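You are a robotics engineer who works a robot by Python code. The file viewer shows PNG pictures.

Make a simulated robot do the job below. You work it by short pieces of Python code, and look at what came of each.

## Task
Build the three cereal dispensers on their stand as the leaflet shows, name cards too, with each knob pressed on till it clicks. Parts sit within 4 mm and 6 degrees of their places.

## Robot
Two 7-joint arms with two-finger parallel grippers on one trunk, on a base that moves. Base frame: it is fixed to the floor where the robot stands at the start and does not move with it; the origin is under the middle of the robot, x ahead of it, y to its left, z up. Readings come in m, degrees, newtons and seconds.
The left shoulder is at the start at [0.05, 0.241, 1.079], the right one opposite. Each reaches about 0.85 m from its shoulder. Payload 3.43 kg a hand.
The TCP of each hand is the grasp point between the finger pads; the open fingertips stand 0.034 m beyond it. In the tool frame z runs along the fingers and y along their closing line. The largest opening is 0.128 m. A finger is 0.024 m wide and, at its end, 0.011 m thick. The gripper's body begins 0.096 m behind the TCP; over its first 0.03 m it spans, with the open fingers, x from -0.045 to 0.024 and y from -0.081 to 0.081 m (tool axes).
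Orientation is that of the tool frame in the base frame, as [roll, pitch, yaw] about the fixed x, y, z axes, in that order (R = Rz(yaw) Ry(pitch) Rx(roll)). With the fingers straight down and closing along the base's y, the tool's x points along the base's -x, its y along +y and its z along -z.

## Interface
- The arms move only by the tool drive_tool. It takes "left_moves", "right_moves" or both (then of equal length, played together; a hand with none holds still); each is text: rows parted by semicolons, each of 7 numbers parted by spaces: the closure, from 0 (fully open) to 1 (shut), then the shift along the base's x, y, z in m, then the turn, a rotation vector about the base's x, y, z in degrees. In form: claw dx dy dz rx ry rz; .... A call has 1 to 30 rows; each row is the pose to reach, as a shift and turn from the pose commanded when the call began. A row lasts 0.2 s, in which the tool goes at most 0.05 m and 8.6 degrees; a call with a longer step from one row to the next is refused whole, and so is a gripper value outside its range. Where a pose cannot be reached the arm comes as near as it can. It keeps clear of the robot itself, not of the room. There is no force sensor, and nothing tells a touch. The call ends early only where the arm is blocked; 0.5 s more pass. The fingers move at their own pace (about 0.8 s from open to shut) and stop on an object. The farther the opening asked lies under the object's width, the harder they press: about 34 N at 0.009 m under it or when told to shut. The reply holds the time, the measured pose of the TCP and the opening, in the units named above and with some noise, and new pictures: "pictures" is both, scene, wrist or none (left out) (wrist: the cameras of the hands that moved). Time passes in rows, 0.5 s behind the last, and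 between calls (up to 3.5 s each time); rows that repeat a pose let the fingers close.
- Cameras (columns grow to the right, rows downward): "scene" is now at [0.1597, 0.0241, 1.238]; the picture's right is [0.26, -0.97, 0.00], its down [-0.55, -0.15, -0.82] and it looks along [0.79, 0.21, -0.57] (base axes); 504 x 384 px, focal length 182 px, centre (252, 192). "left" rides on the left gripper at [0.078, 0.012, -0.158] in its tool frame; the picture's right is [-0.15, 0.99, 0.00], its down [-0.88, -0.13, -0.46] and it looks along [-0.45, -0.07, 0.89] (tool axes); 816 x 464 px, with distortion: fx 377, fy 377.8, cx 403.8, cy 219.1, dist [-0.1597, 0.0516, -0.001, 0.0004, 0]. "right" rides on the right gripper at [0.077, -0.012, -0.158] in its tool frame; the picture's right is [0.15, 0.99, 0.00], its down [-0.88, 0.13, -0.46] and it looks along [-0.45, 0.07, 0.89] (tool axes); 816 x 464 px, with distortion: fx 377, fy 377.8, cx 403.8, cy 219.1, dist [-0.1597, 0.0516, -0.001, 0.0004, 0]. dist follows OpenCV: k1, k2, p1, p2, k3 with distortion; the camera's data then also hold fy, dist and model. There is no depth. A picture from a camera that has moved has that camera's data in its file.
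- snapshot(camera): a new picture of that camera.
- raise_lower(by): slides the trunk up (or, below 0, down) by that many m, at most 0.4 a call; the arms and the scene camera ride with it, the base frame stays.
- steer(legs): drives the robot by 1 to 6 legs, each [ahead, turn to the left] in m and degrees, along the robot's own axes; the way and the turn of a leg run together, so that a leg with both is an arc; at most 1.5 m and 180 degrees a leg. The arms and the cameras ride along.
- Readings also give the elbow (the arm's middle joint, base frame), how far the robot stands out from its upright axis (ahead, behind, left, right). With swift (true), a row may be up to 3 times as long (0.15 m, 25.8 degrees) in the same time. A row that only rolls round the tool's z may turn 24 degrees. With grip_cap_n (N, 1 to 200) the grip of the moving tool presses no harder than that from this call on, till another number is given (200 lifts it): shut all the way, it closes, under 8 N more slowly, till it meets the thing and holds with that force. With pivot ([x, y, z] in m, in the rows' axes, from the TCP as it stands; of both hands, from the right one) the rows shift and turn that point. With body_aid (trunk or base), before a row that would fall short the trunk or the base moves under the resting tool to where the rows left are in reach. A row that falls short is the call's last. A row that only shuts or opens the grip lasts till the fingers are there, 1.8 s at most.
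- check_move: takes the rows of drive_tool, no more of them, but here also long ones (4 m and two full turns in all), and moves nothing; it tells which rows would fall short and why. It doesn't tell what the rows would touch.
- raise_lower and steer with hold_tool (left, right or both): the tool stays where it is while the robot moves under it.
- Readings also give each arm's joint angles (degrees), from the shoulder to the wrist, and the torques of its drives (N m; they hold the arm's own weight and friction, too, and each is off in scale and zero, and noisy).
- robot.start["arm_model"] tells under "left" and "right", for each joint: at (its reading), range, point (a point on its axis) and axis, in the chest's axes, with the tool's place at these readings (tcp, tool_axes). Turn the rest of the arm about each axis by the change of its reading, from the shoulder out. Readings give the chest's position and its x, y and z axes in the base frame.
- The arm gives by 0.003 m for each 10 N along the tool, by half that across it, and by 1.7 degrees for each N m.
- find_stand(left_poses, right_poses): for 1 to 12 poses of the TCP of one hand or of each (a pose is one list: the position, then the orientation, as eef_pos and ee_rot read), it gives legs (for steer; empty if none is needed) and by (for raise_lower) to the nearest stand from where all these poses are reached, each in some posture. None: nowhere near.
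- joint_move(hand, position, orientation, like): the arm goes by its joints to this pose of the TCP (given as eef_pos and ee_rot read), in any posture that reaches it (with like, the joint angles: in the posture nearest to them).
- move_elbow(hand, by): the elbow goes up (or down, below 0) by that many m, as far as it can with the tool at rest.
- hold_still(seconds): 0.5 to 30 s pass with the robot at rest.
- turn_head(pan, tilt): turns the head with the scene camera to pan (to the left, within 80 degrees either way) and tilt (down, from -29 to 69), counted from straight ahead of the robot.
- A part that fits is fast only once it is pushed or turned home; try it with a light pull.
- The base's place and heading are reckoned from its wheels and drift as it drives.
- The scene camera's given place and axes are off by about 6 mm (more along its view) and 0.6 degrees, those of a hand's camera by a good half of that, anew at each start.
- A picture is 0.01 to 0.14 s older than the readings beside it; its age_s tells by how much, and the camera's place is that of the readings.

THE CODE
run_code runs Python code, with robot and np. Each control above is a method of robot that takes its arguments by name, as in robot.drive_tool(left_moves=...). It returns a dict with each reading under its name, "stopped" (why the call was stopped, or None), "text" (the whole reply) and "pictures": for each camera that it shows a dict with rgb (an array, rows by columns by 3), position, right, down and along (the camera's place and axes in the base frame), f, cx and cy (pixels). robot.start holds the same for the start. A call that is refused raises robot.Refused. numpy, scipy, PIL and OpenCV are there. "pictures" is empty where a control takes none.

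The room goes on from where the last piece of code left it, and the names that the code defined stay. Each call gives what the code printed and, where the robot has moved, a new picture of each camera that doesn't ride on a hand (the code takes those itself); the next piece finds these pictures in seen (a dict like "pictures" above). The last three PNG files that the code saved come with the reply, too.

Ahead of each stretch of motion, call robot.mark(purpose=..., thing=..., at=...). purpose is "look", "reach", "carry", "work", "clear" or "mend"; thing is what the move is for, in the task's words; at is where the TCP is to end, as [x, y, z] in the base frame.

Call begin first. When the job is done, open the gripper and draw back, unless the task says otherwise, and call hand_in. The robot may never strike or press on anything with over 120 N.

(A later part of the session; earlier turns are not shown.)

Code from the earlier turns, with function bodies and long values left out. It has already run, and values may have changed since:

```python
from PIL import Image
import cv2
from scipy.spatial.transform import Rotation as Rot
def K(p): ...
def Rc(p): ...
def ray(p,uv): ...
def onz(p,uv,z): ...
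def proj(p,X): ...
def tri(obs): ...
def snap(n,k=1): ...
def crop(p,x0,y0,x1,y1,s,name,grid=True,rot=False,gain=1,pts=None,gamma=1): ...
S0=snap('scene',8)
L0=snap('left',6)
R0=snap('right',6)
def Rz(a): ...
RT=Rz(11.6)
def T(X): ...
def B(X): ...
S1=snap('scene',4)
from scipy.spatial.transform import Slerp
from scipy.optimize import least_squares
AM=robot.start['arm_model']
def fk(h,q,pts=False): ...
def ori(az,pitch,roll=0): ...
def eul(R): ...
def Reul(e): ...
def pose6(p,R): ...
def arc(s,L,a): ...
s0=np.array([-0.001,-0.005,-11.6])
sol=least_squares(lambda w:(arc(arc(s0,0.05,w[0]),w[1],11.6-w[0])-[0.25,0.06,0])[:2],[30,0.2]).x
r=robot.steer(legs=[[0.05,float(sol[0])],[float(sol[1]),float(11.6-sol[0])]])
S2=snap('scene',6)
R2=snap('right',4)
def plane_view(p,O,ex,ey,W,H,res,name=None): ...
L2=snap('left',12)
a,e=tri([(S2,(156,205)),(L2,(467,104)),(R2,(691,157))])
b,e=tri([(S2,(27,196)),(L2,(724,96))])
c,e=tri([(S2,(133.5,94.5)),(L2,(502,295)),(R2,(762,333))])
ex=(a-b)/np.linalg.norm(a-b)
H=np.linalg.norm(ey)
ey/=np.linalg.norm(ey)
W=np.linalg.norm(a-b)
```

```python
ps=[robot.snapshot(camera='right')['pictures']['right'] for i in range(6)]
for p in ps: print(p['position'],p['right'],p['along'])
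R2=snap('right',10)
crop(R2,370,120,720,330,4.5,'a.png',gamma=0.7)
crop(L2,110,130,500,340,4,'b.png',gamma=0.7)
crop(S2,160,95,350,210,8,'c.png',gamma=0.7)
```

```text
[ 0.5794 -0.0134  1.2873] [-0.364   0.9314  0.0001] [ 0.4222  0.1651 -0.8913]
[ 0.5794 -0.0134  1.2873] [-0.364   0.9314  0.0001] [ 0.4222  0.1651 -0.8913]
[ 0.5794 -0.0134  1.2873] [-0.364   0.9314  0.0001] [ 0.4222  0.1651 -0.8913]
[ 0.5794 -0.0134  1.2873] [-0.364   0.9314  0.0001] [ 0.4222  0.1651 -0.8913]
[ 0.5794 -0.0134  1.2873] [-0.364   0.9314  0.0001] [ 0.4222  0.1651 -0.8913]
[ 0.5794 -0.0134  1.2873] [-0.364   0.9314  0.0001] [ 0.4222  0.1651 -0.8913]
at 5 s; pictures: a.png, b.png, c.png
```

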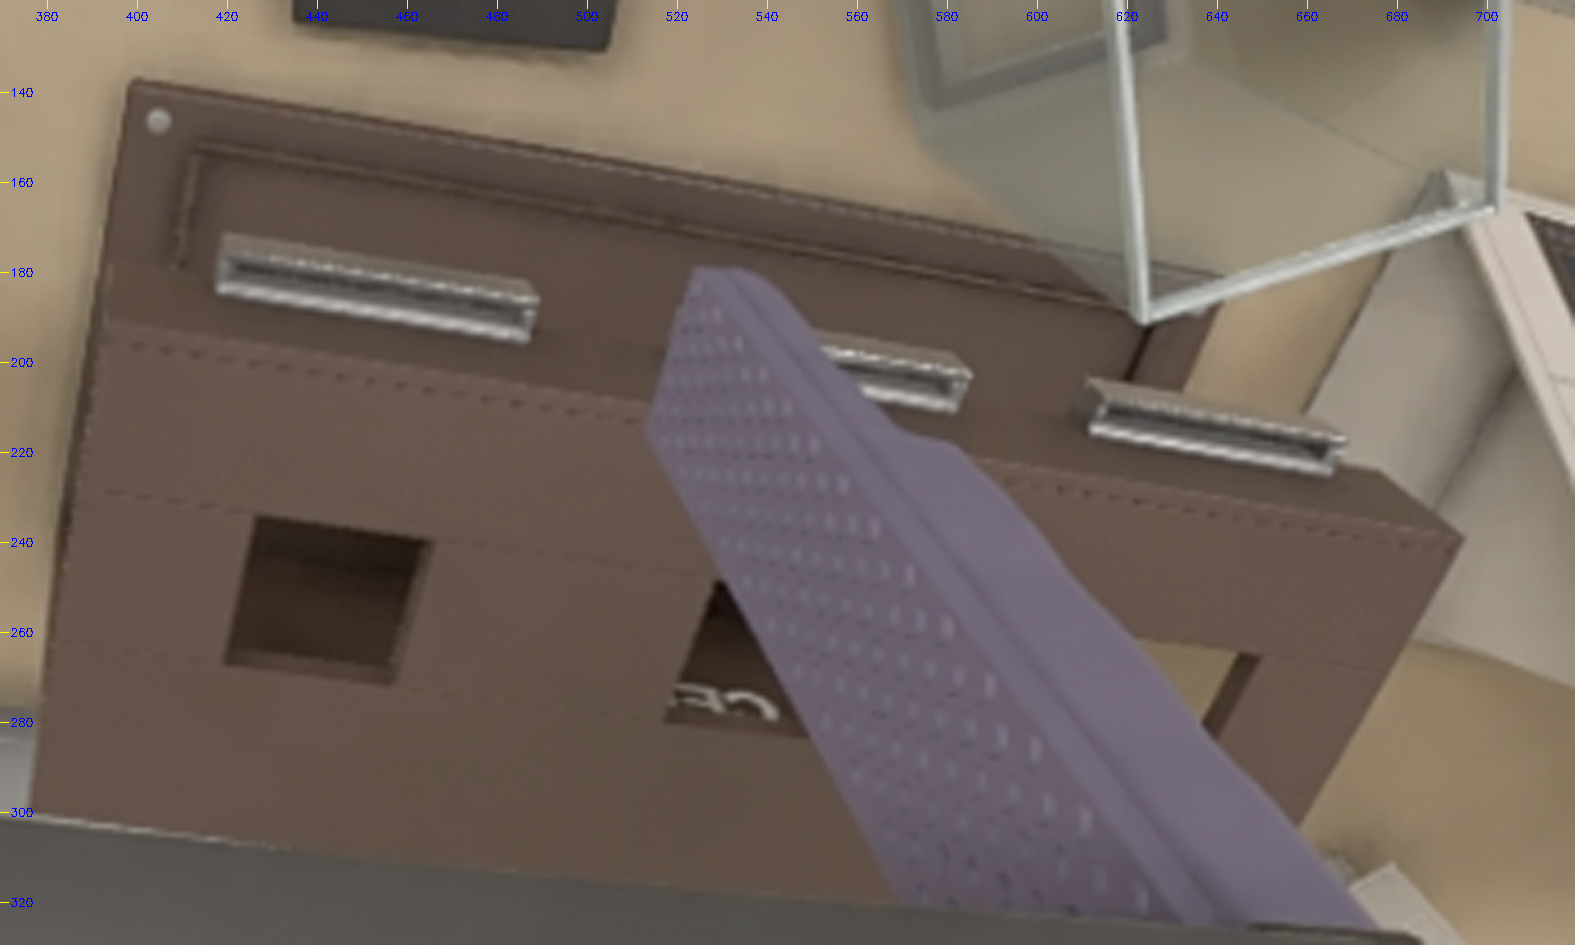

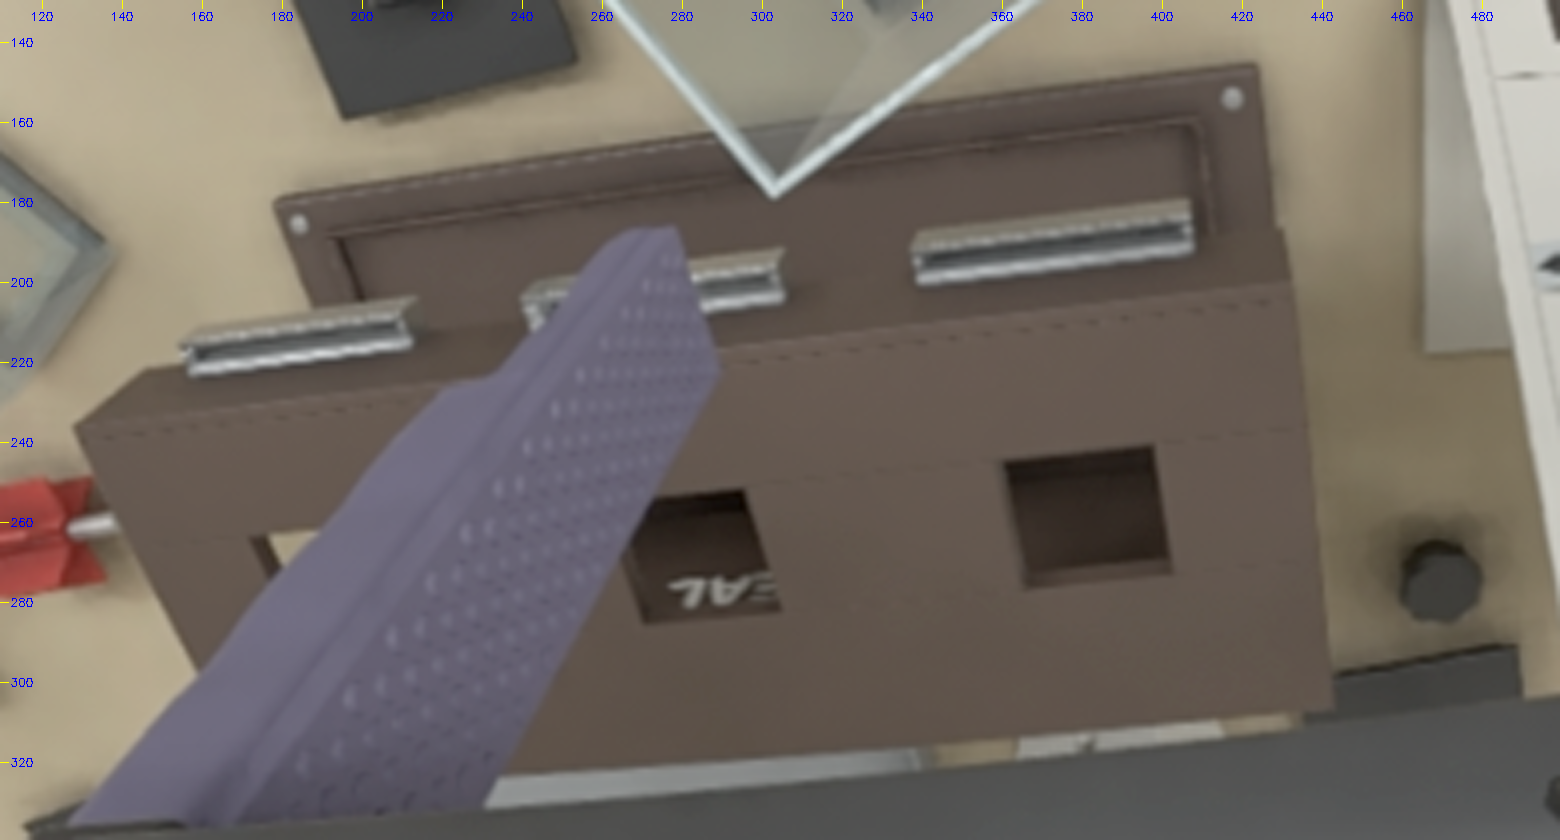

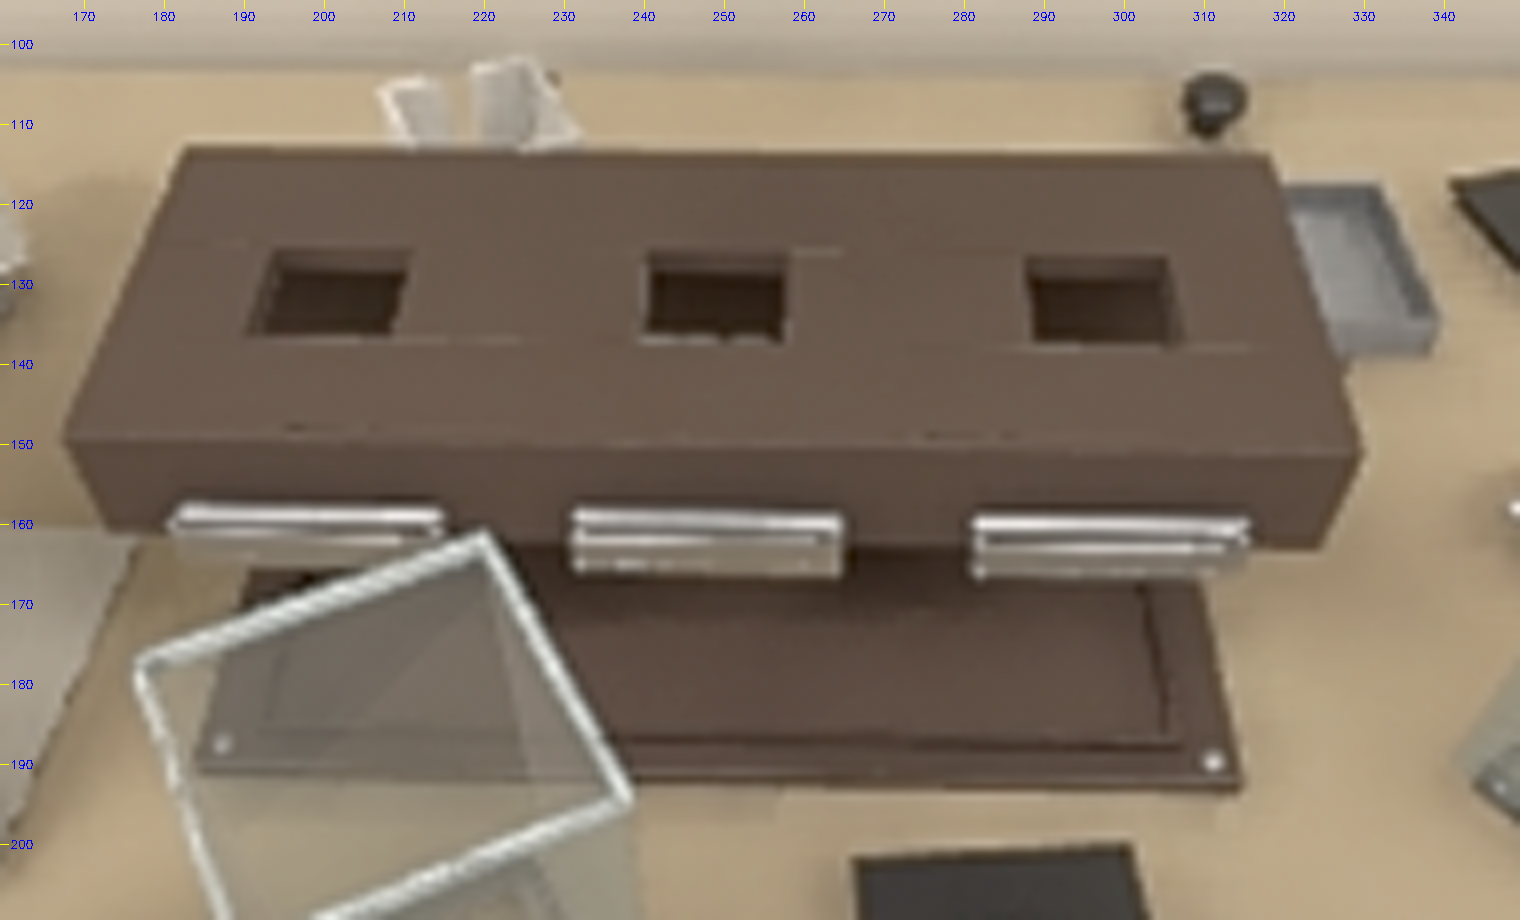

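```python
PIC={}
def reg(name,p,cam,st,grip=0.128):
    q=dict(p); q['cam']=cam; q['st']=st; q['name']=name; q['grip']=grip
    q['o0']=T(p['position']); 
    M=RT.T@Rc(p); U,_,Vt=np.linalg.svd(M); q['R0']=U@Vt
    PIC[name]=q; return q
for n,p,c,s in [('S0',S0,'scene',0),('L0',L0,'left',0),('R0',R0,'right',0),('S1',S1,'scene',0),('S2',S2,'scene',1),('L2',L2,'left',1),('R2',R2,'right',1)]: reg(n,p,c,s)
P={'cam_scene':np.zeros(6),'cam_left':np.zeros(6),'cam_right':np.zeros(6),'st0':np.zeros(3),'st1':np.zeros(3)}
def campose(q,P):
    c=P['cam_'+q['cam']]; e=P.get('e_'+q['name'])
    if e is not None: c=c+e
    o=q['o0']+q['R0']@c[:3]; R=q['R0']@Rot.from_rotvec(c[3:]).as_matrix()
    s=P['st%d'%q['st']]; ca,sa=np.cos(s[2]),np.sin(s[2]); Z=np.array([[ca,-sa,0],[sa,ca,0],[0,0,1]])
    c0=np.array([0.78,0.08,0])
    return Z@(o-c0)+c0+[s[0],s[1],0],Z@R
def projc(q,c):
    x=c[:,0]/c[:,2];y=c[:,1]/c[:,2];d=q.get('dist',np.zeros(5));r2=x*x+y*y
    k=1+d[0]*r2+d[1]*r2*r2
    xd=x*k+2*d[2]*x*y+d[3]*(r2+2*x*x);yd=y*k+d[2]*(r2+2*y*y)+2*d[3]*x*y
    return np.c_[q['f']*xd+q['cx'],q.get('fy',q['f'])*yd+q['cy']]
def pj(q,X,P_=None):
    if isinstance(q,str): q=PIC[q]
    o,R=campose(q,P if P_ is None else P_); return projc(q,(np.atleast_2d(X)-o)@R)
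def C(q):
    if isinstance(q,str): q=PIC[q]
    o,R=campose(q,P); r=dict(q); r.update(position=o,right=R[:,0],down=R[:,1],along=R[:,2]); return r
def tr(**kw):
    X,e=tri([(C(k),v) for k,v in kw.items()]); return X,np.array(e).ravel()
def oz(n,uv,z): return onz(C(n),uv,z)
OBS={
'scrR':dict(S0=(284.8,216.8),L0=(346.2,292.6),R0=(504.5,295),S2=(311.2,189.7),L2=(184,185.3),R2=(404.6,146.3)),
'scrL':dict(R0=(695,279.5),S2=(187.2,187.5),L2=(417.6,154)),
'topFL':dict(S0=(181.7,180.5),R0=(756.3,337.3),S2=(167.3,149.2),L2=(433,200.5),R2=(694.8,239)),
'topFR':dict(S0=(291.7,183),S2=(330,151),L2=(128,236),R2=(392.5,191.5)),
'topBL':dict(S0=(195.3,162.7),S2=(182.8,112.7),L2=(443.2,306.5)),
'hLFL':dict(L2=(398.2,240.6),R2=(650,264.8),S2=(190.5,136.3),R0=(718.3,361.3)),
'hLFR':dict(L2=(360.3,244.8),S2=(208.7,136.6)),'hLBL':dict(L2=(402.7,272.7),S2=(193.7,125.7)),'hLBR':dict(L2=(365.7,276.8),S2=(211,125.9)),
'hRFR':dict(R2=(426.2,233.8),L2=(172,263.4),S2=(307.5,137.8)),'hRFL':dict(R2=(465.7,239.4),S2=(288.7,137.4)),'hRBR':dict(R2=(419.2,267),S2=(305.3,126.6)),'hRBL':dict(R2=(457,271.8),S2=(287.5,126.4)),
'hop1far':dict(L0=(495,293),R0=(690.5,326.5),L2=(303,179),R2=(623.3,191.7),S2=(220.2,161),S0=(215.3,186.5)),
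'hop1r':dict(L0=(440.3,249),R0=(677.5,279),L2=(240.5,105.5),R2=(613.5,106),S2=(238.7,194.5),S0=(224.7,203)),
'hop1n':dict(L0=(501.6,190),R0=(748.5,246.5),L2=(313.5,43),R2=(705,79),S2=(189,215),S0=(190,214.3)),
'lidFL':dict(S0=(249.2,245.3),L0=(383,199.5),L2=(230.5,77.5),R2=(517.5,57.5),S2=(270,235.3)),
'lidFR':dict(S0=(279.7,245),L0=(327,223.3),L2=(169,96),R2=(443,49.5),S2=(309,233)),
'lidBR':dict(S0=(276,223),L0=(356,271),L2=(195,159.3),R2=(434.3,124.7),S2=(300.9,200.1),R0=(526.3,276.3)),
'lidBL':dict(S0=(249.2,223.5),L0=(409.5,250),L2=(254,145),R2=(504.7,131),S2=(266,201.7)),
'hous1a':dict(L0=(572.8,177.6),R0=(766.6,245.5),L2=(419.5,67.5),R2=(723,123.5)),
}
SIG={'cam_scene':np.r_[[.005,.005,.008],[.008]*3],'cam_left':np.r_[[.003]*3,[.005]*3],'cam_right':np.r_[[.003]*3,[.005]*3],'st0':np.array([.01,.01,.01])}
def solve(free,res,sig,mu=None,loss='soft_l1',fs=1.0,cov=False):
    "free: names in P; sig: prior sigmas; mu: prior means (default 0)"
    mu=mu or {}
    idx={};n=0
    for k in free: idx[k]=slice(n,n+len(P[k]));n+=len(P[k])
    x0=np.concatenate([P[k] for k in free])
    def f(x):
        Q=dict(P)
        for k in free: Q[k]=x[idx[k]]
        r=res(Q); r=np.sign(r)*np.sqrt(2*fs*fs*(np.sqrt(1+(r/fs)**2)-1)) if loss=='soft_l1' else np.sign(r)*fs*np.sqrt(np.log1p((r/fs)**2))
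        return np.concatenate([r]+[(Q[k]-mu.get(k,0))/sig[k] for k in free if k in sig])
    s=least_squares(f,x0,x_scale='jac',max_nfev=25)
    for k in free: P[k]=s.x[idx[k]].copy()
    if cov:
        Cv=np.linalg.pinv(s.jac.T@s.jac); return {k:np.sqrt(np.diag(Cv))[idx[k]] for k in free}
for k,o in OBS.items(): P['p_'+k]=tr(**o)[0]
def resp(Q): return np.concatenate([(pj(n,Q['p_'+k],Q)[0]-uv)/0.5 for k,o in OBS.items() for n,uv in o.items()])
sd=solve(['cam_scene','cam_left','cam_right','st0']+['p_'+k for k in OBS],resp,SIG,cov=True)
for k in ['cam_scene','cam_left','cam_right','st0']: print(k,P[k],sd[k])
for k,o in OBS.items(): print(k,*tr(**o))
```

```text
cam_scene [-0.0003  0.0018  0.0028  0.0147 -0.0076  0.0013] [0.0025 0.0026 0.0019 0.0034 0.0038 0.0027]
cam_left [ 0.0006 -0.0021 -0.004  -0.0006  0.0038  0.0022] [0.0026 0.002  0.0018 0.0028 0.0031 0.0025]
cam_right [-0.0007  0.0014  0.001  -0.0035  0.0018  0.0042] [0.0026 0.0021 0.002  0.0026 0.0029 0.0025]
st0 [-0.0016  0.0021  0.0035] [0.0023 0.0011 0.002 ]
scrR [ 0.7225 -0.1006  0.7383] [ 0.2 -0.1 -0.1  0.   0.1 -0.2 -0.2 -0.3  0.4 -0.  -0.1 -0.6]
scrL [0.7223 0.29   0.7383] [-0.1 -0.2  0.1 -0.3  0.1 -0.3]
topFL [0.7356 0.3006 0.8853] [-0.2  0.2 -0.   0.1 -0.1 -0.2 -0.7 -0.2 -0.2  0.3]
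topFR [ 0.7356 -0.1118  0.8871] [ 0.   0.7  0.1 -0.5 -0.9  1.1  1.2  0. ]
topBL [0.9013 0.3021 0.8827] [ 0.1 -0.1 -0.1  0.   0.3 -0.3]
hLFL [0.785  0.2521 0.8859] [-0.8  0.1 -0.5  0.9 -0.3  0.2  0.4 -0.5]
hLFR [0.7875 0.2034 0.8833] [-0.4  0.6 -0.2  0.3]
hLBL [0.8345 0.2529 0.8849] [ 0.3 -0.4  0.1 -0.2]
hLBR [0.8351 0.2032 0.8846] [ 0.3 -0.5  0.2 -0.2]
hRFR [ 0.7848 -0.0635  0.8856] [ 0.4 -0.   0.1  0.4  0.2  0.2]
hRFL [ 0.7851 -0.0136  0.8859] [0.3 0.4 0.2 0.2]
hRBR [ 0.8337 -0.0637  0.8862] [-0.2 -0.2 -0.1 -0.1]
hRBL [ 0.8332 -0.0138  0.8864] [-0.1 -0.1 -0.  -0.1]
hop1far [0.6856 0.1567 0.8956] [ 0.1  0.3  0.2  0.3  0.1  0.   0.5 -0.  -0.1  0.1  0.3  0.2]
hop1r [0.5944 0.1066 0.893 ] [-0.6  0.   0.8  1.5  0.   0.2  1.2  0.5  0.2 -0.   0.1  1. ]
hop1n [0.5445 0.1989 0.892 ] [ 0.4  1.  -0.4 -0.8  0.  -0.6 -1.   0.1  0.2  0.5 -0.3 -0.5]
lidFL [0.5698 0.0325 0.7378] [-0.1  0.1 -0.1 -0.  -0.3 -0.3 -0.3  0.1 -0.2 -0.2]
lidFR [ 0.5787 -0.072   0.7377] [ 0.2 -0.1 -0.1  0.2  0.3 -0.4 -0.2 -0.3 -0.3 -0.2]
lidBR [ 0.6824 -0.0634  0.7395] [ 0.2  0.  -0.3 -0.2  0.6  0.3 -0.1 -0.8 -0.1 -0.3  0.2  0.1]
lidBL [0.6739 0.0413 0.7392] [-0.2 -0.1 -0.1  0.1  0.1 -0.2 -0.5 -0.3 -0.1 -0.1]
hous1a [0.5877 0.3035 0.8326] [-0.1  0.2  0.8 -0.1  0.1 -0.7 -1.   0.5]
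at 5 s; pictures: none, as the robot has not moved
```

```python
LAST=r
ST=1
CMD={};GRIP={'left':0.0,'right':0.0}
def meas(h,r=None):
    r=r or LAST
    return T(r[h+'_eef_pos']),RT.T@Reul(r[h+'_ee_rot'])
def sync(h): CMD[h]=meas(h)
def clo(w): return float(np.clip(1-w/0.128,0,1))
def rang(A,Bm): return np.degrees(Rot.from_matrix(A.T@Bm).magnitude())
def dense(start,wps,blend=0.04,g0=0.):
    "wps: (p,R,opts) ; opts: v (m/row), w (deg/row), g closure at that point, b blend radius. returns list of (p,R,g)"
    pts=[(np.array(start[0],float),start[1],g0)];tt=[0.];bl=[0]
    for w in wps:
        o=w[2] if len(w)>2 else {}
        p=np.array(w[0],float);R=w[1] if w[1] is not None else pts[-1][1]
        d=np.linalg.norm(p-pts[-1][0]);a=rang(pts[-1][1],R)
        dt=max(d/o.get('v',0.042),a/o.get('w',7.8),o.get('n',0),1e-3)
        pts.append((p,R,o.get('g',pts[-1][2])));tt.append(tt[-1]+dt);bl.append(o.get('b',1.5))
    tt=np.array(tt);N=max(1,int(np.ceil(tt[-1]-1e-6)))
    sl=Slerp(tt,Rot.from_matrix([x[1] for x in pts]));PP=np.array([x[0] for x in pts]);GG=[x[2] for x in pts]
    def at(t):
        t=float(np.clip(t,0,tt[-1])); return np.array([np.interp(t,tt,PP[:,i]) for i in range(3)]),sl(t)
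    out=[]
    for i in range(1,N+1):
        t=tt[-1]*i/N;p,R=at(t)
        for j in range(1,len(tt)-1):
            b=min(bl[j],(tt[j]-tt[j-1])/2,(tt[j+1]-tt[j])/2)
            if b>0 and abs(t-tt[j])<b:
                s=(t-tt[j]+b)/(2*b);p0,Ra=at(tt[j]-b);p1,Rb=at(tt[j]);p2,Rd=at(tt[j]+b)
                p=(1-s)**2*p0+2*s*(1-s)*p1+s*s*p2
                R=Rb*Rot.from_rotvec((1-s)**2*(Rb.inv()*Ra).as_rotvec()+s*s*(Rb.inv()*Rd).as_rotvec())
        out.append((p,R.as_matrix(),float(np.interp(t,tt,GG))))
    return out
def rowtext(start,rows):
    s=[]
    for p,R,g in rows:
        d=B(p-start[0]);rv=B(Rot.from_matrix(R@start[1].T).as_rotvec(degrees=True))
        s.append('%.4f %.5f %.5f %.5f %.3f %.3f %.3f'%(g,*d,*rv))
    return '; '.join(s)
def plan(h,wps): return dense(CMD[h],wps,g0=GRIP[h])
def chk(h,rows):
    r=robot.check_move(**{h+'_moves':rowtext(CMD[h],rows[:30] if len(rows)<=30 else [rows[int(i)] for i in np.linspace(0,len(rows)-1,30)])}); print(len(rows),'rows:',r['text'])
def report(h):
    p,R=meas(h);c=CMD[h]
    print(h,'at',p,'err mm',np.round(1000*(p-c[0]),1),'deg(tool)',np.round(Rot.from_matrix(c[1].T@R).as_rotvec(degrees=True),2),'w',LAST[h+'_grip_width'],'\n   q',LAST[h+'_joint angles'],'tq',LAST[h+'_joint torques'],'elbow',T(LAST[h+'_elbow']),'chest z',LAST['chest position'][2],'stopped:',LAST['stopped'])
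def run(left=None,right=None,**kw):
    global LAST
    R_={h:list(x) for h,x in (('left',left),('right',right)) if x}
    n=max(len(x) for x in R_.values())
    for h in R_: R_[h]+= [R_[h][-1]]*(n-len(R_[h]))
    k=int(np.ceil(n/30));m=int(np.ceil(n/k))
    for i in range(0,n,m):
        a={h+'_moves':rowtext(CMD[h],x[i:i+m]) for h,x in R_.items()}
        LAST=robot.drive_tool(pictures='none',**a,**kw)
        for h,x in R_.items():
            e=x[i:i+m][-1];CMD[h]=(e[0],e[1]);GRIP[h]=e[2]
        if LAST['stopped']:
            print('STOPPED',LAST['text']);break
    for h in R_: report(h)
    return not LAST['stopped']
def shot(name,cam,k=4):
    p=snap(cam,k); return reg(name,p,cam,ST,LAST[cam+'_grip_width'] if cam!='scene' else 0)
def mark(purpose,thing,p): robot.mark(purpose=purpose,thing=thing,at=[float(x) for x in B(p)])
def chest(r=None):
    r=r or LAST
    return T(r['chest position']),RT.T@np.array(r['chest axes']).T
def ik(h,p,R,q0,ch=None,wq=0.002):
    c,A=ch or chest();pl=A.T@(np.array(p)-c);Rl=A.T@R;rg=np.array(AM[h]['range']);q0=np.clip(q0,rg[:,0]+1e-3,rg[:,1]-1e-3)
    def f(q):
        X,M=fk(h,q);return np.r_[(X-pl)*1000,Rot.from_matrix(Rl.T@M).as_rotvec(degrees=True)*3,(q-q0)*0.02]
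    s=least_squares(f,q0,bounds=(rg[:,0],rg[:,1]));return s.x,np.linalg.norm(s.fun[:6])
def sim(h,rows,q=None,ch=None,every=4):
    q=np.array(LAST[h+'_joint angles']) if q is None else q
    c,A=ch or chest()
    for i,(p,R,g) in enumerate(rows):
        q,e=ik(h,p,R,q,ch)
        if i%every==0 or i==len(rows)-1 or e>2: print(i,np.round(p,3),np.round(q),'err %.1f'%e,'elbow',np.round(c+A@fk(h,q,True)[2][3],3))
    return q
sync('left');sync('right')
print(CMD, chest())
w1=((0.70,-0.16,1.11),ori(0,80,-90))
w2=((0.84,-0.20,1.03),ori(0,52,0))
for sgn in (90,-90):
    rows=plan('right',[((0.70,-0.16,1.11),ori(0,80,sgn)),w2]);print(sgn);sim('right',rows);chk('right',rows)
```

```text
{'left': (array([0.6289, 0.2784, 1.1334]), array([[-0.9997, -0.0227,  0.    ],
       [-0.0227,  0.9997, -0.    ],
       [ 0.    , -0.    , -1.    ]])), 'right': (array([ 0.6418, -0.1159,  1.1275]), array([[-0.9998, -0.0209, -0.0017],
       [-0.0209,  0.9998, -0.    ],
       [ 0.0017,  0.    , -1.    ]]))} (array([0.2426, 0.0682, 1.0786]), array([[ 0.9997, -0.0235,  0.0002],
       [ 0.0235,  0.9997, -0.0001],
       [-0.0002,  0.0002,  1.    ]]))
90
0 [ 0.647 -0.12   1.126] [ 126.   39.  -85.   93.  -60.  115. -126.] err 0.0 elbow [ 0.507 -0.348  1.227]
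4 [ 0.667 -0.135  1.12 ] [ 124.   41.  -84.   93.  -66.  115. -159.] err 0.0 elbow [ 0.508 -0.353  1.218]
6 [ 0.677 -0.142  1.117] [ 121.   42.  -80.   95.  -70.  115. -172.] err 8.7 elbow [ 0.51  -0.359  1.206]
7 [ 0.681 -0.146  1.116] [ 118.   43.  -76.   99.  -73.  115. -172.] err 28.1 elbow [ 0.513 -0.364  1.195]
8 [ 0.686 -0.15   1.114] [ 116.   43.  -73.  103.  -75.  115. -172.] err 47.8 elbow [ 0.515 -0.366  1.187]
9 [ 0.691 -0.153  1.113] [ 114.   44.  -71.  106.  -77.  115. -172.] err 67.9 elbow [ 0.517 -0.367  1.181]
10 [ 0.697 -0.157  1.111] [ 113.   44.  -70.  110.  -80.  115. -172.] err 87.9 elbow [ 0.519 -0.366  1.178]
11 [ 0.705 -0.161  1.107] [ 113.   43.  -71.  113.  -83.  115. -172.] err 107.6 elbow [ 0.521 -0.364  1.179]
12 [ 0.715 -0.164  1.102] [ 114.   42.  -74.  116.  -87.  115. -172.] err 126.5 elbow [ 0.524 -0.358  1.183]
13 [ 0.726 -0.167  1.095] [ 168.   26. -147.  134.  -98.   54. -172.] err 135.6 elbow [ 0.374 -0.298  1.352]
14 [ 0.737 -0.171  1.089] [ 166.   25. -147.  135. -105.   55. -172.] err 139.2 elbow [ 0.387 -0.288  1.352]
15 [ 0.749 -0.174  1.082] [ 163.   23. -147.  135. -111.   57. -172.] err 143.2 elbow [ 0.401 -0.28   1.351]
16 [ 0.76  -0.177  1.076] [ 160.   21. -147.  136. -117.   59. -172.] err 148.0 elbow [ 0.415 -0.271  1.348]
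17 [ 0.772 -0.18   1.069] [ 157.   20. -147.  136. -122.   62. -172.] err 153.9 elbow [ 0.429 -0.263  1.345]
18 [ 0.783 -0.184  1.063] [ 155.   18. -147.  136. -126.   65. -172.] err 161.1 elbow [ 0.443 -0.255  1.34 ]
19 [ 0.794 -0.187  1.056] [ 152.   17. -147.  136. -130.   68. -172.] err 169.8 elbow [ 0.456 -0.248  1.335]
20 [ 0.806 -0.19   1.05 ] [ 149.   16. -147.  135. -133.   71. -172.] err 180.0 elbow [ 0.469 -0.241  1.329]
21 [ 0.817 -0.193  1.043] [ 146.   15. -147.  135. -136.   73. -172.] err 191.7 elbow [ 0.481 -0.235  1.322]
22 [ 0.829 -0.197  1.037] [ 144.   14. -147.  134. -138.   76. -172.] err 204.8 elbow [ 0.492 -0.231  1.314]
23 [ 0.84 -0.2   1.03] [ 141.   14. -147.  133. -141.   78. -172.] err 219.2 elbow [ 0.503 -0.229  1.305]
24 rows: right hand would fall short: row 7, 8, 9, 10, 11, 12, 13, 14, 15, 16, 17, 18, 19, 20, 21, 22, 23, 24 (row 7: joint 6, 7 at its end (1 is at the shoulder); short by 0.003 m and 3.0 degrees; another posture of the arm reaches the last pose; with body_aid the robot looks for a place from which the rows are in reach)
-90
0 [ 0.647 -0.12   1.126] [ 126.   40.  -85.   93.  -59.  114. -111.] err 0.0 elbow [ 0.504 -0.351  1.227]
4 [ 0.666 -0.134  1.12 ] [128.  43. -90.  93. -61. 109. -86.] err 0.0 elbow [ 0.492 -0.364  1.227]
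8 [ 0.686 -0.149  1.114] [130.  45. -95.  94. -64. 106. -59.] err 0.0 elbow [ 0.482 -0.372  1.229]
12 [ 0.713 -0.164  1.103] [131.  47. -99.  94. -68. 100. -33.] err 0.0 elbow [ 0.476 -0.38   1.225]
16 [ 0.759 -0.177  1.076] [ 129.   52. -102.   97.  -76.   87.   -7.] err 0.0 elbow [ 0.467 -0.4    1.204]
20 [ 0.805 -0.19   1.05 ] [ 126.   54. -105.  100.  -87.   75.   24.] err 0.0 elbow [ 0.467 -0.408  1.189]
23 [ 0.84 -0.2   1.03] [ 122.   53. -108.  101.  -98.   70.   51.] err 0.0 elbow [ 0.477 -0.404  1.181]
24 rows: right hand would fall short: row 24 (row 24: joint 7 at its end (1 is at the shoulder); short by 0.006 m and 160.0 degrees; another posture of the arm reaches the last pose; with body_aid the robot looks for a place from which the rows are in reach)
at 5 s; pictures: scene
```

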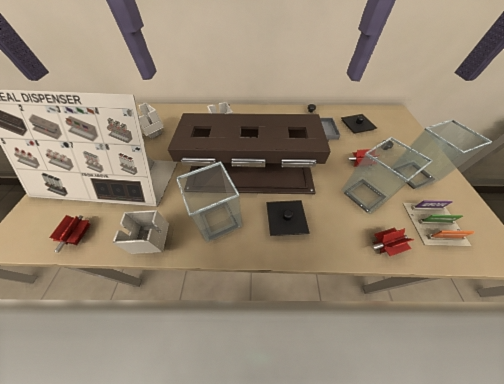

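```python
def rowtext(start,rows):
    s=[];prev=np.zeros(3)
    for p,R,g in rows:
        d=B(p-start[0]);rv=B(Rot.from_matrix(R@start[1].T).as_rotvec(degrees=True));n=np.linalg.norm(rv)
        if n>90:
            alt=rv-360*rv/n
            if np.linalg.norm(alt-prev)<np.linalg.norm(rv-prev): rv=alt
        prev=rv
        s.append('%.4f %.5f %.5f %.5f %.3f %.3f %.3f'%(g,*d,*rv))
    return '; '.join(s)
mark('reach','drip tray',(0.86,-0.21,1.02))
run(right=plan('right',[((0.70,-0.16,1.11),ori(0,80,-90))]))
R3=shot('R3','right')
run(right=plan('right',[((0.86,-0.21,1.02),ori(0,52,0))]))
R4=shot('R4','right',8)
crop(R3,0,0,816,464,2,'a.png');crop(R4,0,0,816,464,2,'b.png')
```

```text
right at [ 0.6998 -0.1628  1.1098] err mm [-0.2 -2.8 -0.2] deg(tool) [-0.1  -0.18 -0.13] w 0.1282 
   q [141.8, 43.5, -112.2, 93.5, -60.6, 96.7, -43.0] tq [8.25, -2.14, 4.55, -2.95, -0.11, -0.08, 0.15] elbow [ 0.4557 -0.3691  1.2593] chest z 1.0788 stopped: None
right at [ 0.8602 -0.2105  1.018 ] err mm [ 0.2 -0.5 -2. ] deg(tool) [ 0.36 -0.   -0.08] w 0.1282 
   q [131.0, 48.9, -123.8, 95.9, -91.7, 58.8, 47.9] tq [9.81, -3.0, 5.69, -2.53, -0.5, -0.4, 0.14] elbow [ 0.4735 -0.3894  1.2111] chest z 1.0785 stopped: None
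at 11 s; pictures: scene, a.png, b.png
```

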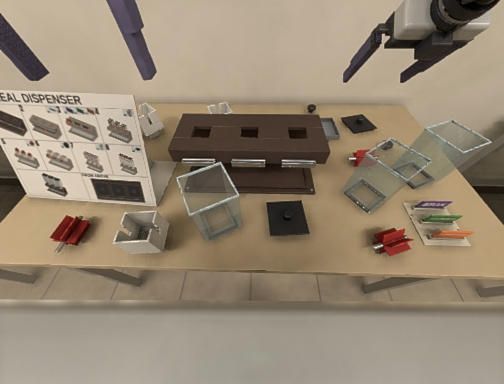

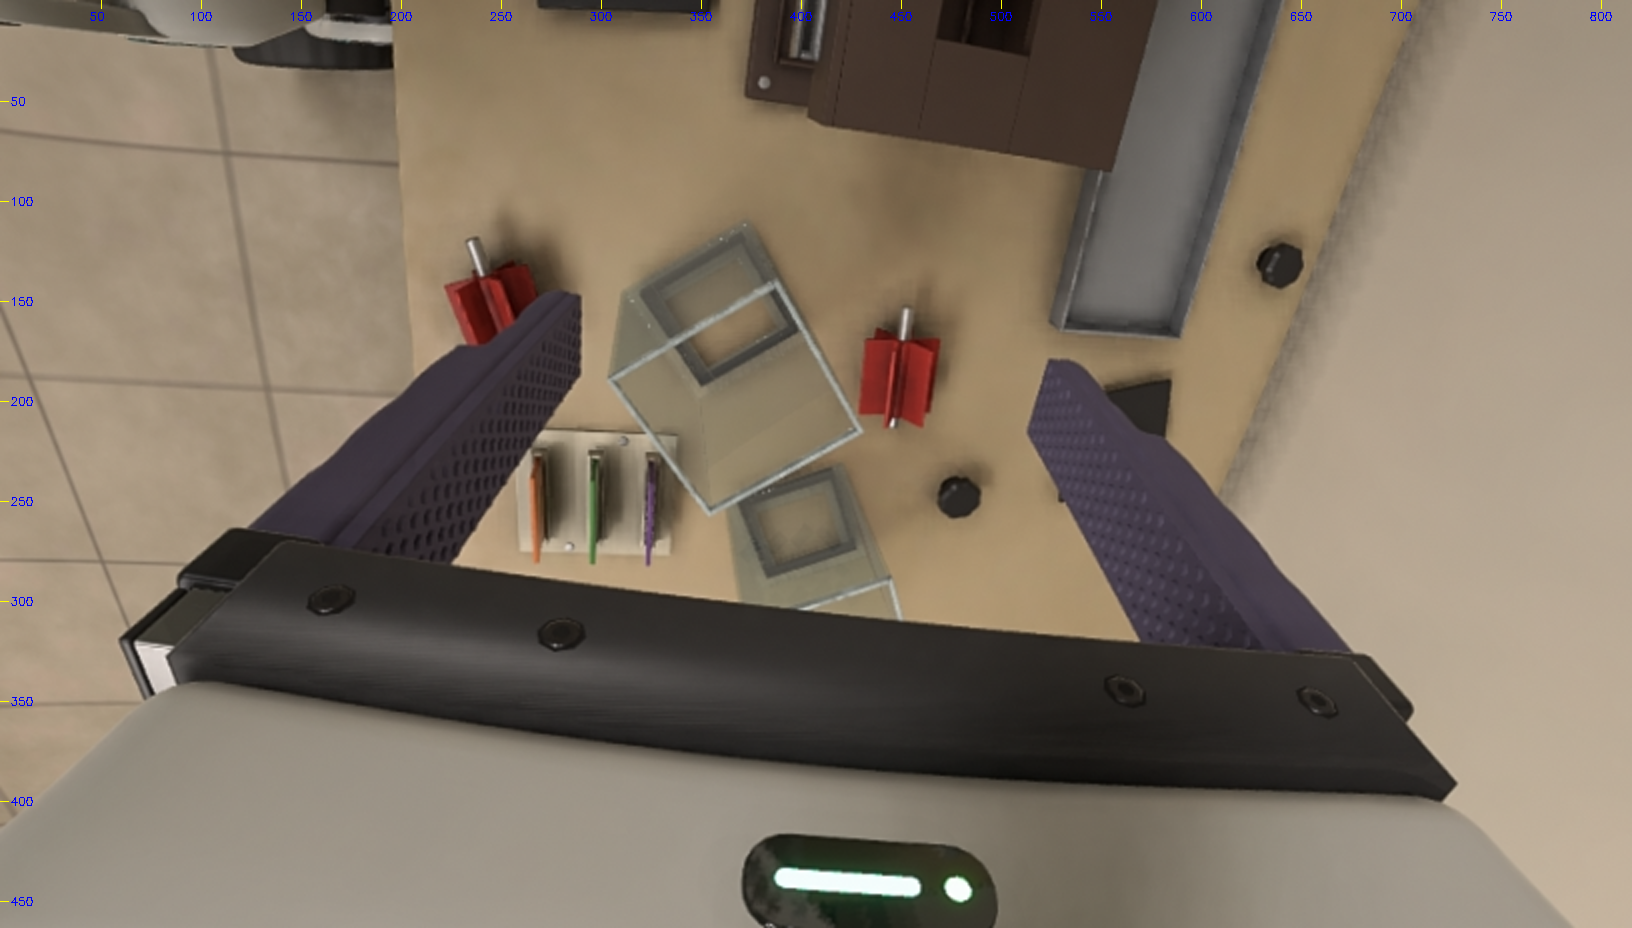

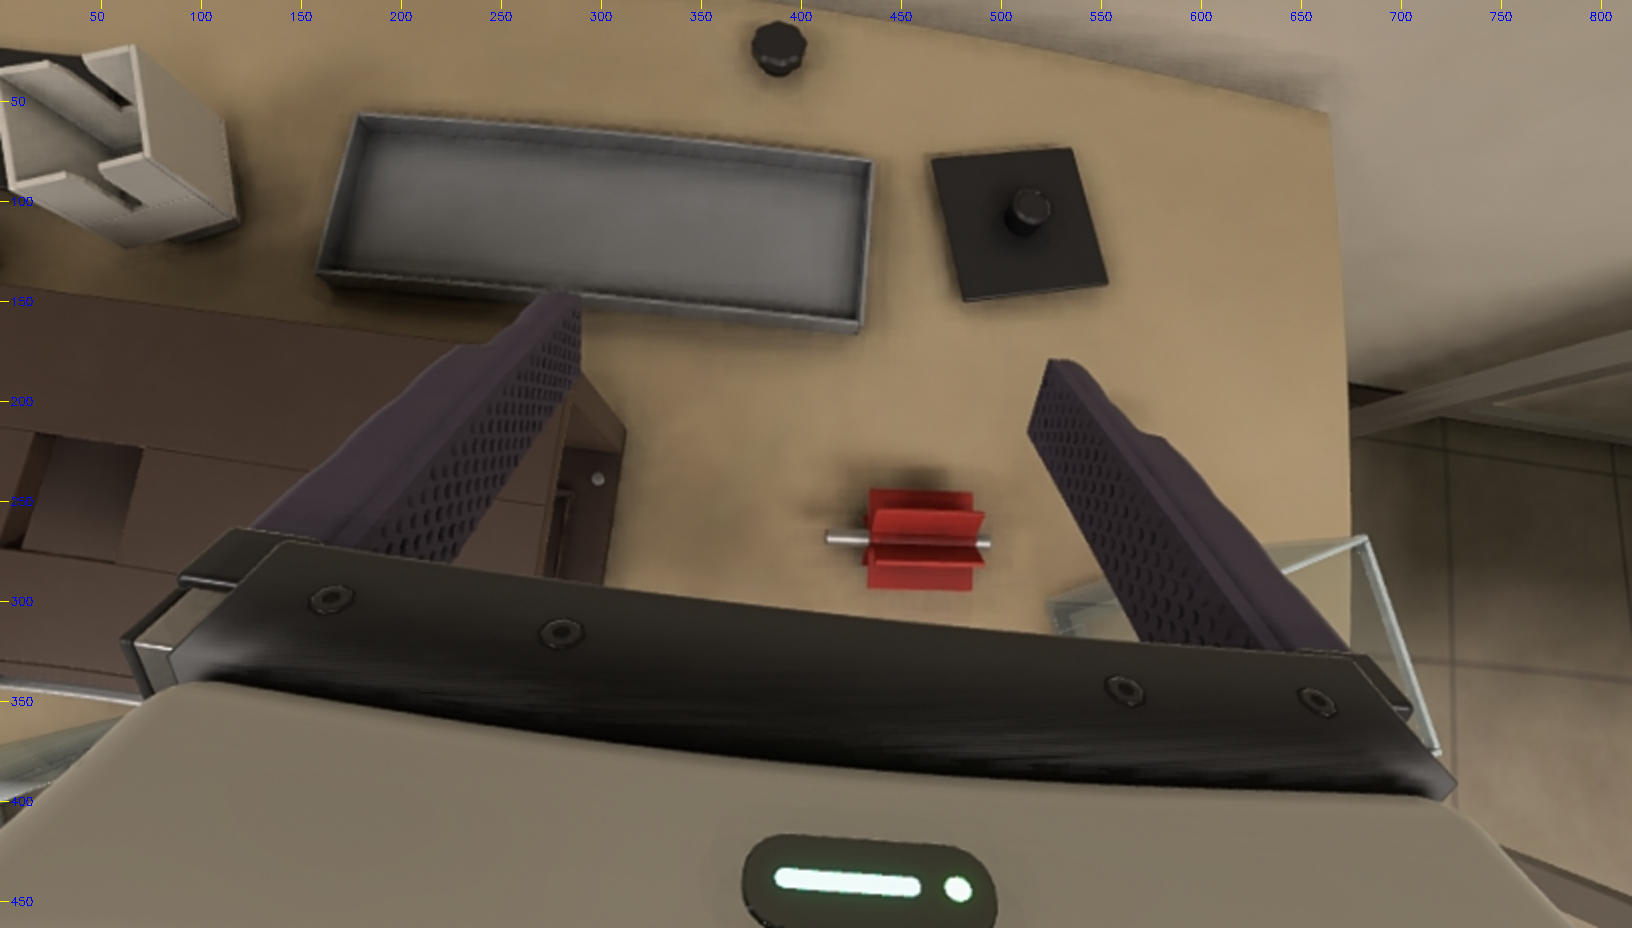

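```python
crop(R4,140,0,570,180,3.7,'a.png',gamma=0.75)
crop(R3,360,0,680,220,5,'b.png',gamma=0.75)
crop(R3,210,100,520,320,5,'c.png',gamma=0.85)
```

```text
at 11 s; pictures: a.png, b.png, c.png
```

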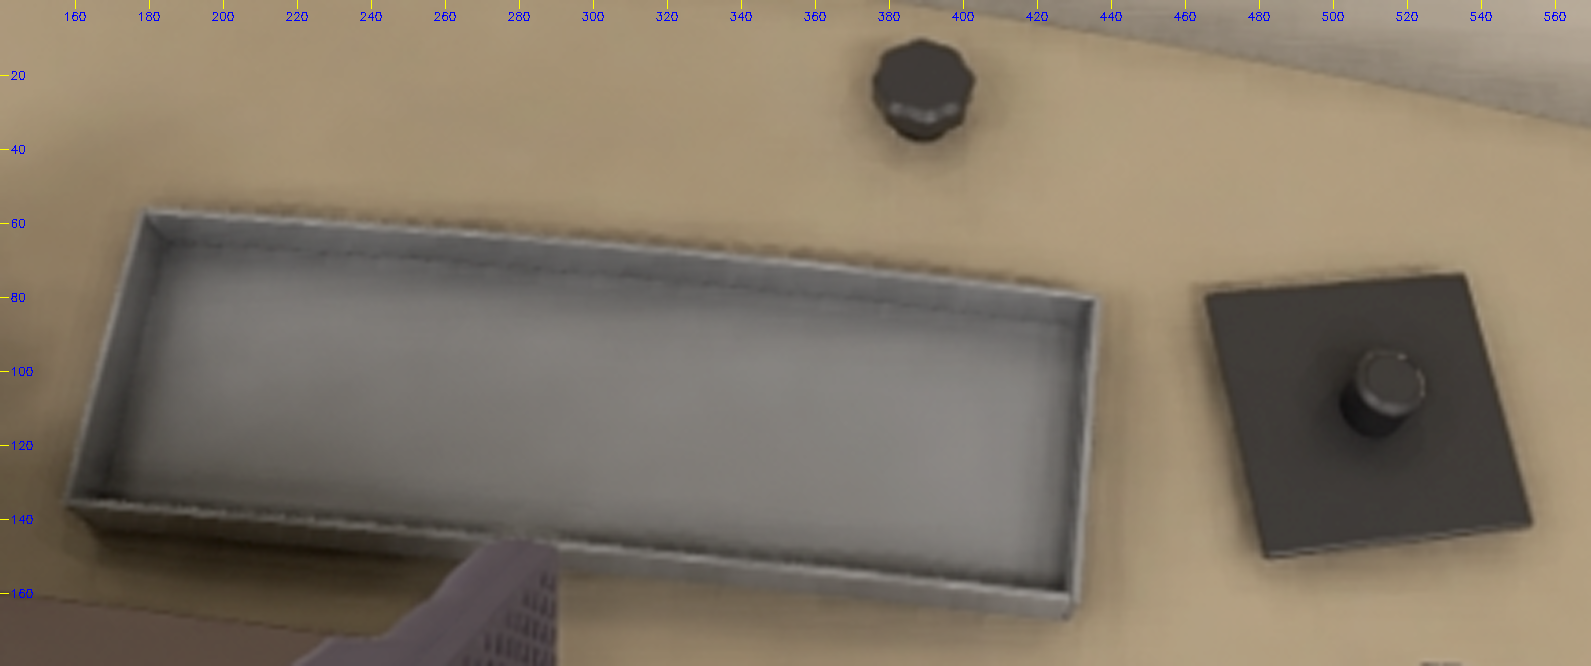

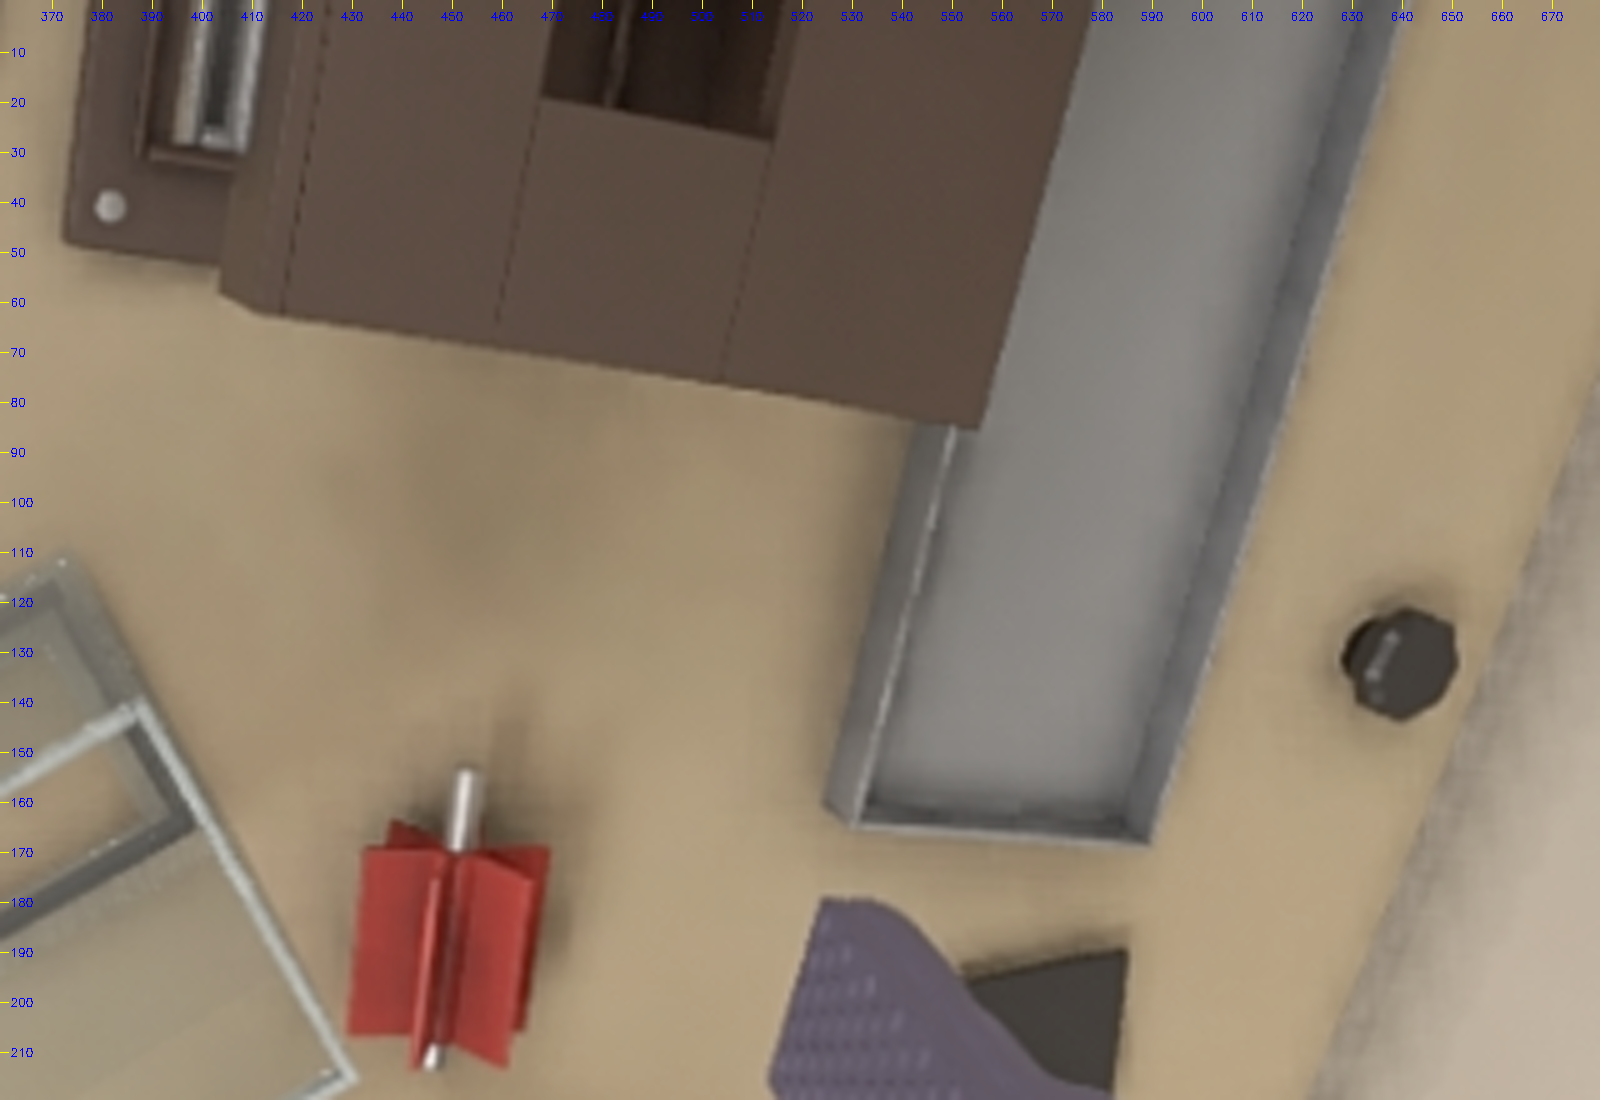

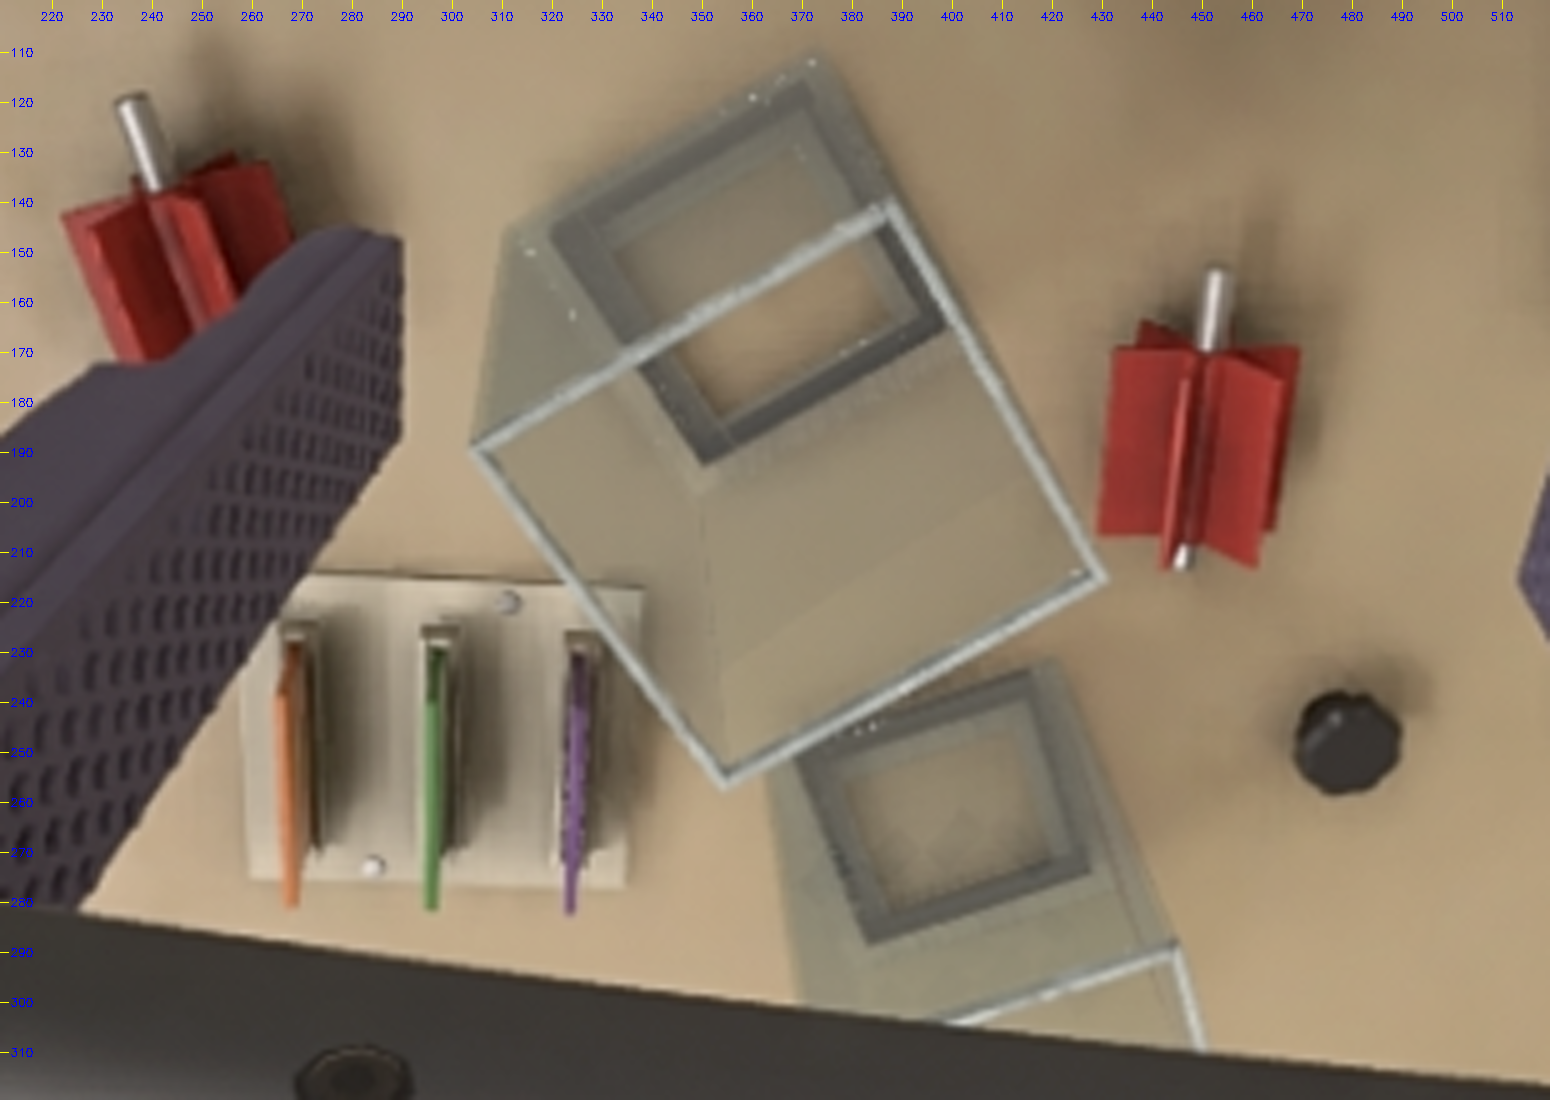

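```python
crop(R2,50,0,360,250,5,'a.png',gamma=0.85)
crop(R4,0,0,330,310,4.5,'b.png',gamma=0.7)
crop(R4,390,220,740,390,4.5,'c.png',gamma=0.8)
```

```text
at 11 s; pictures: a.png, b.png, c.png
```

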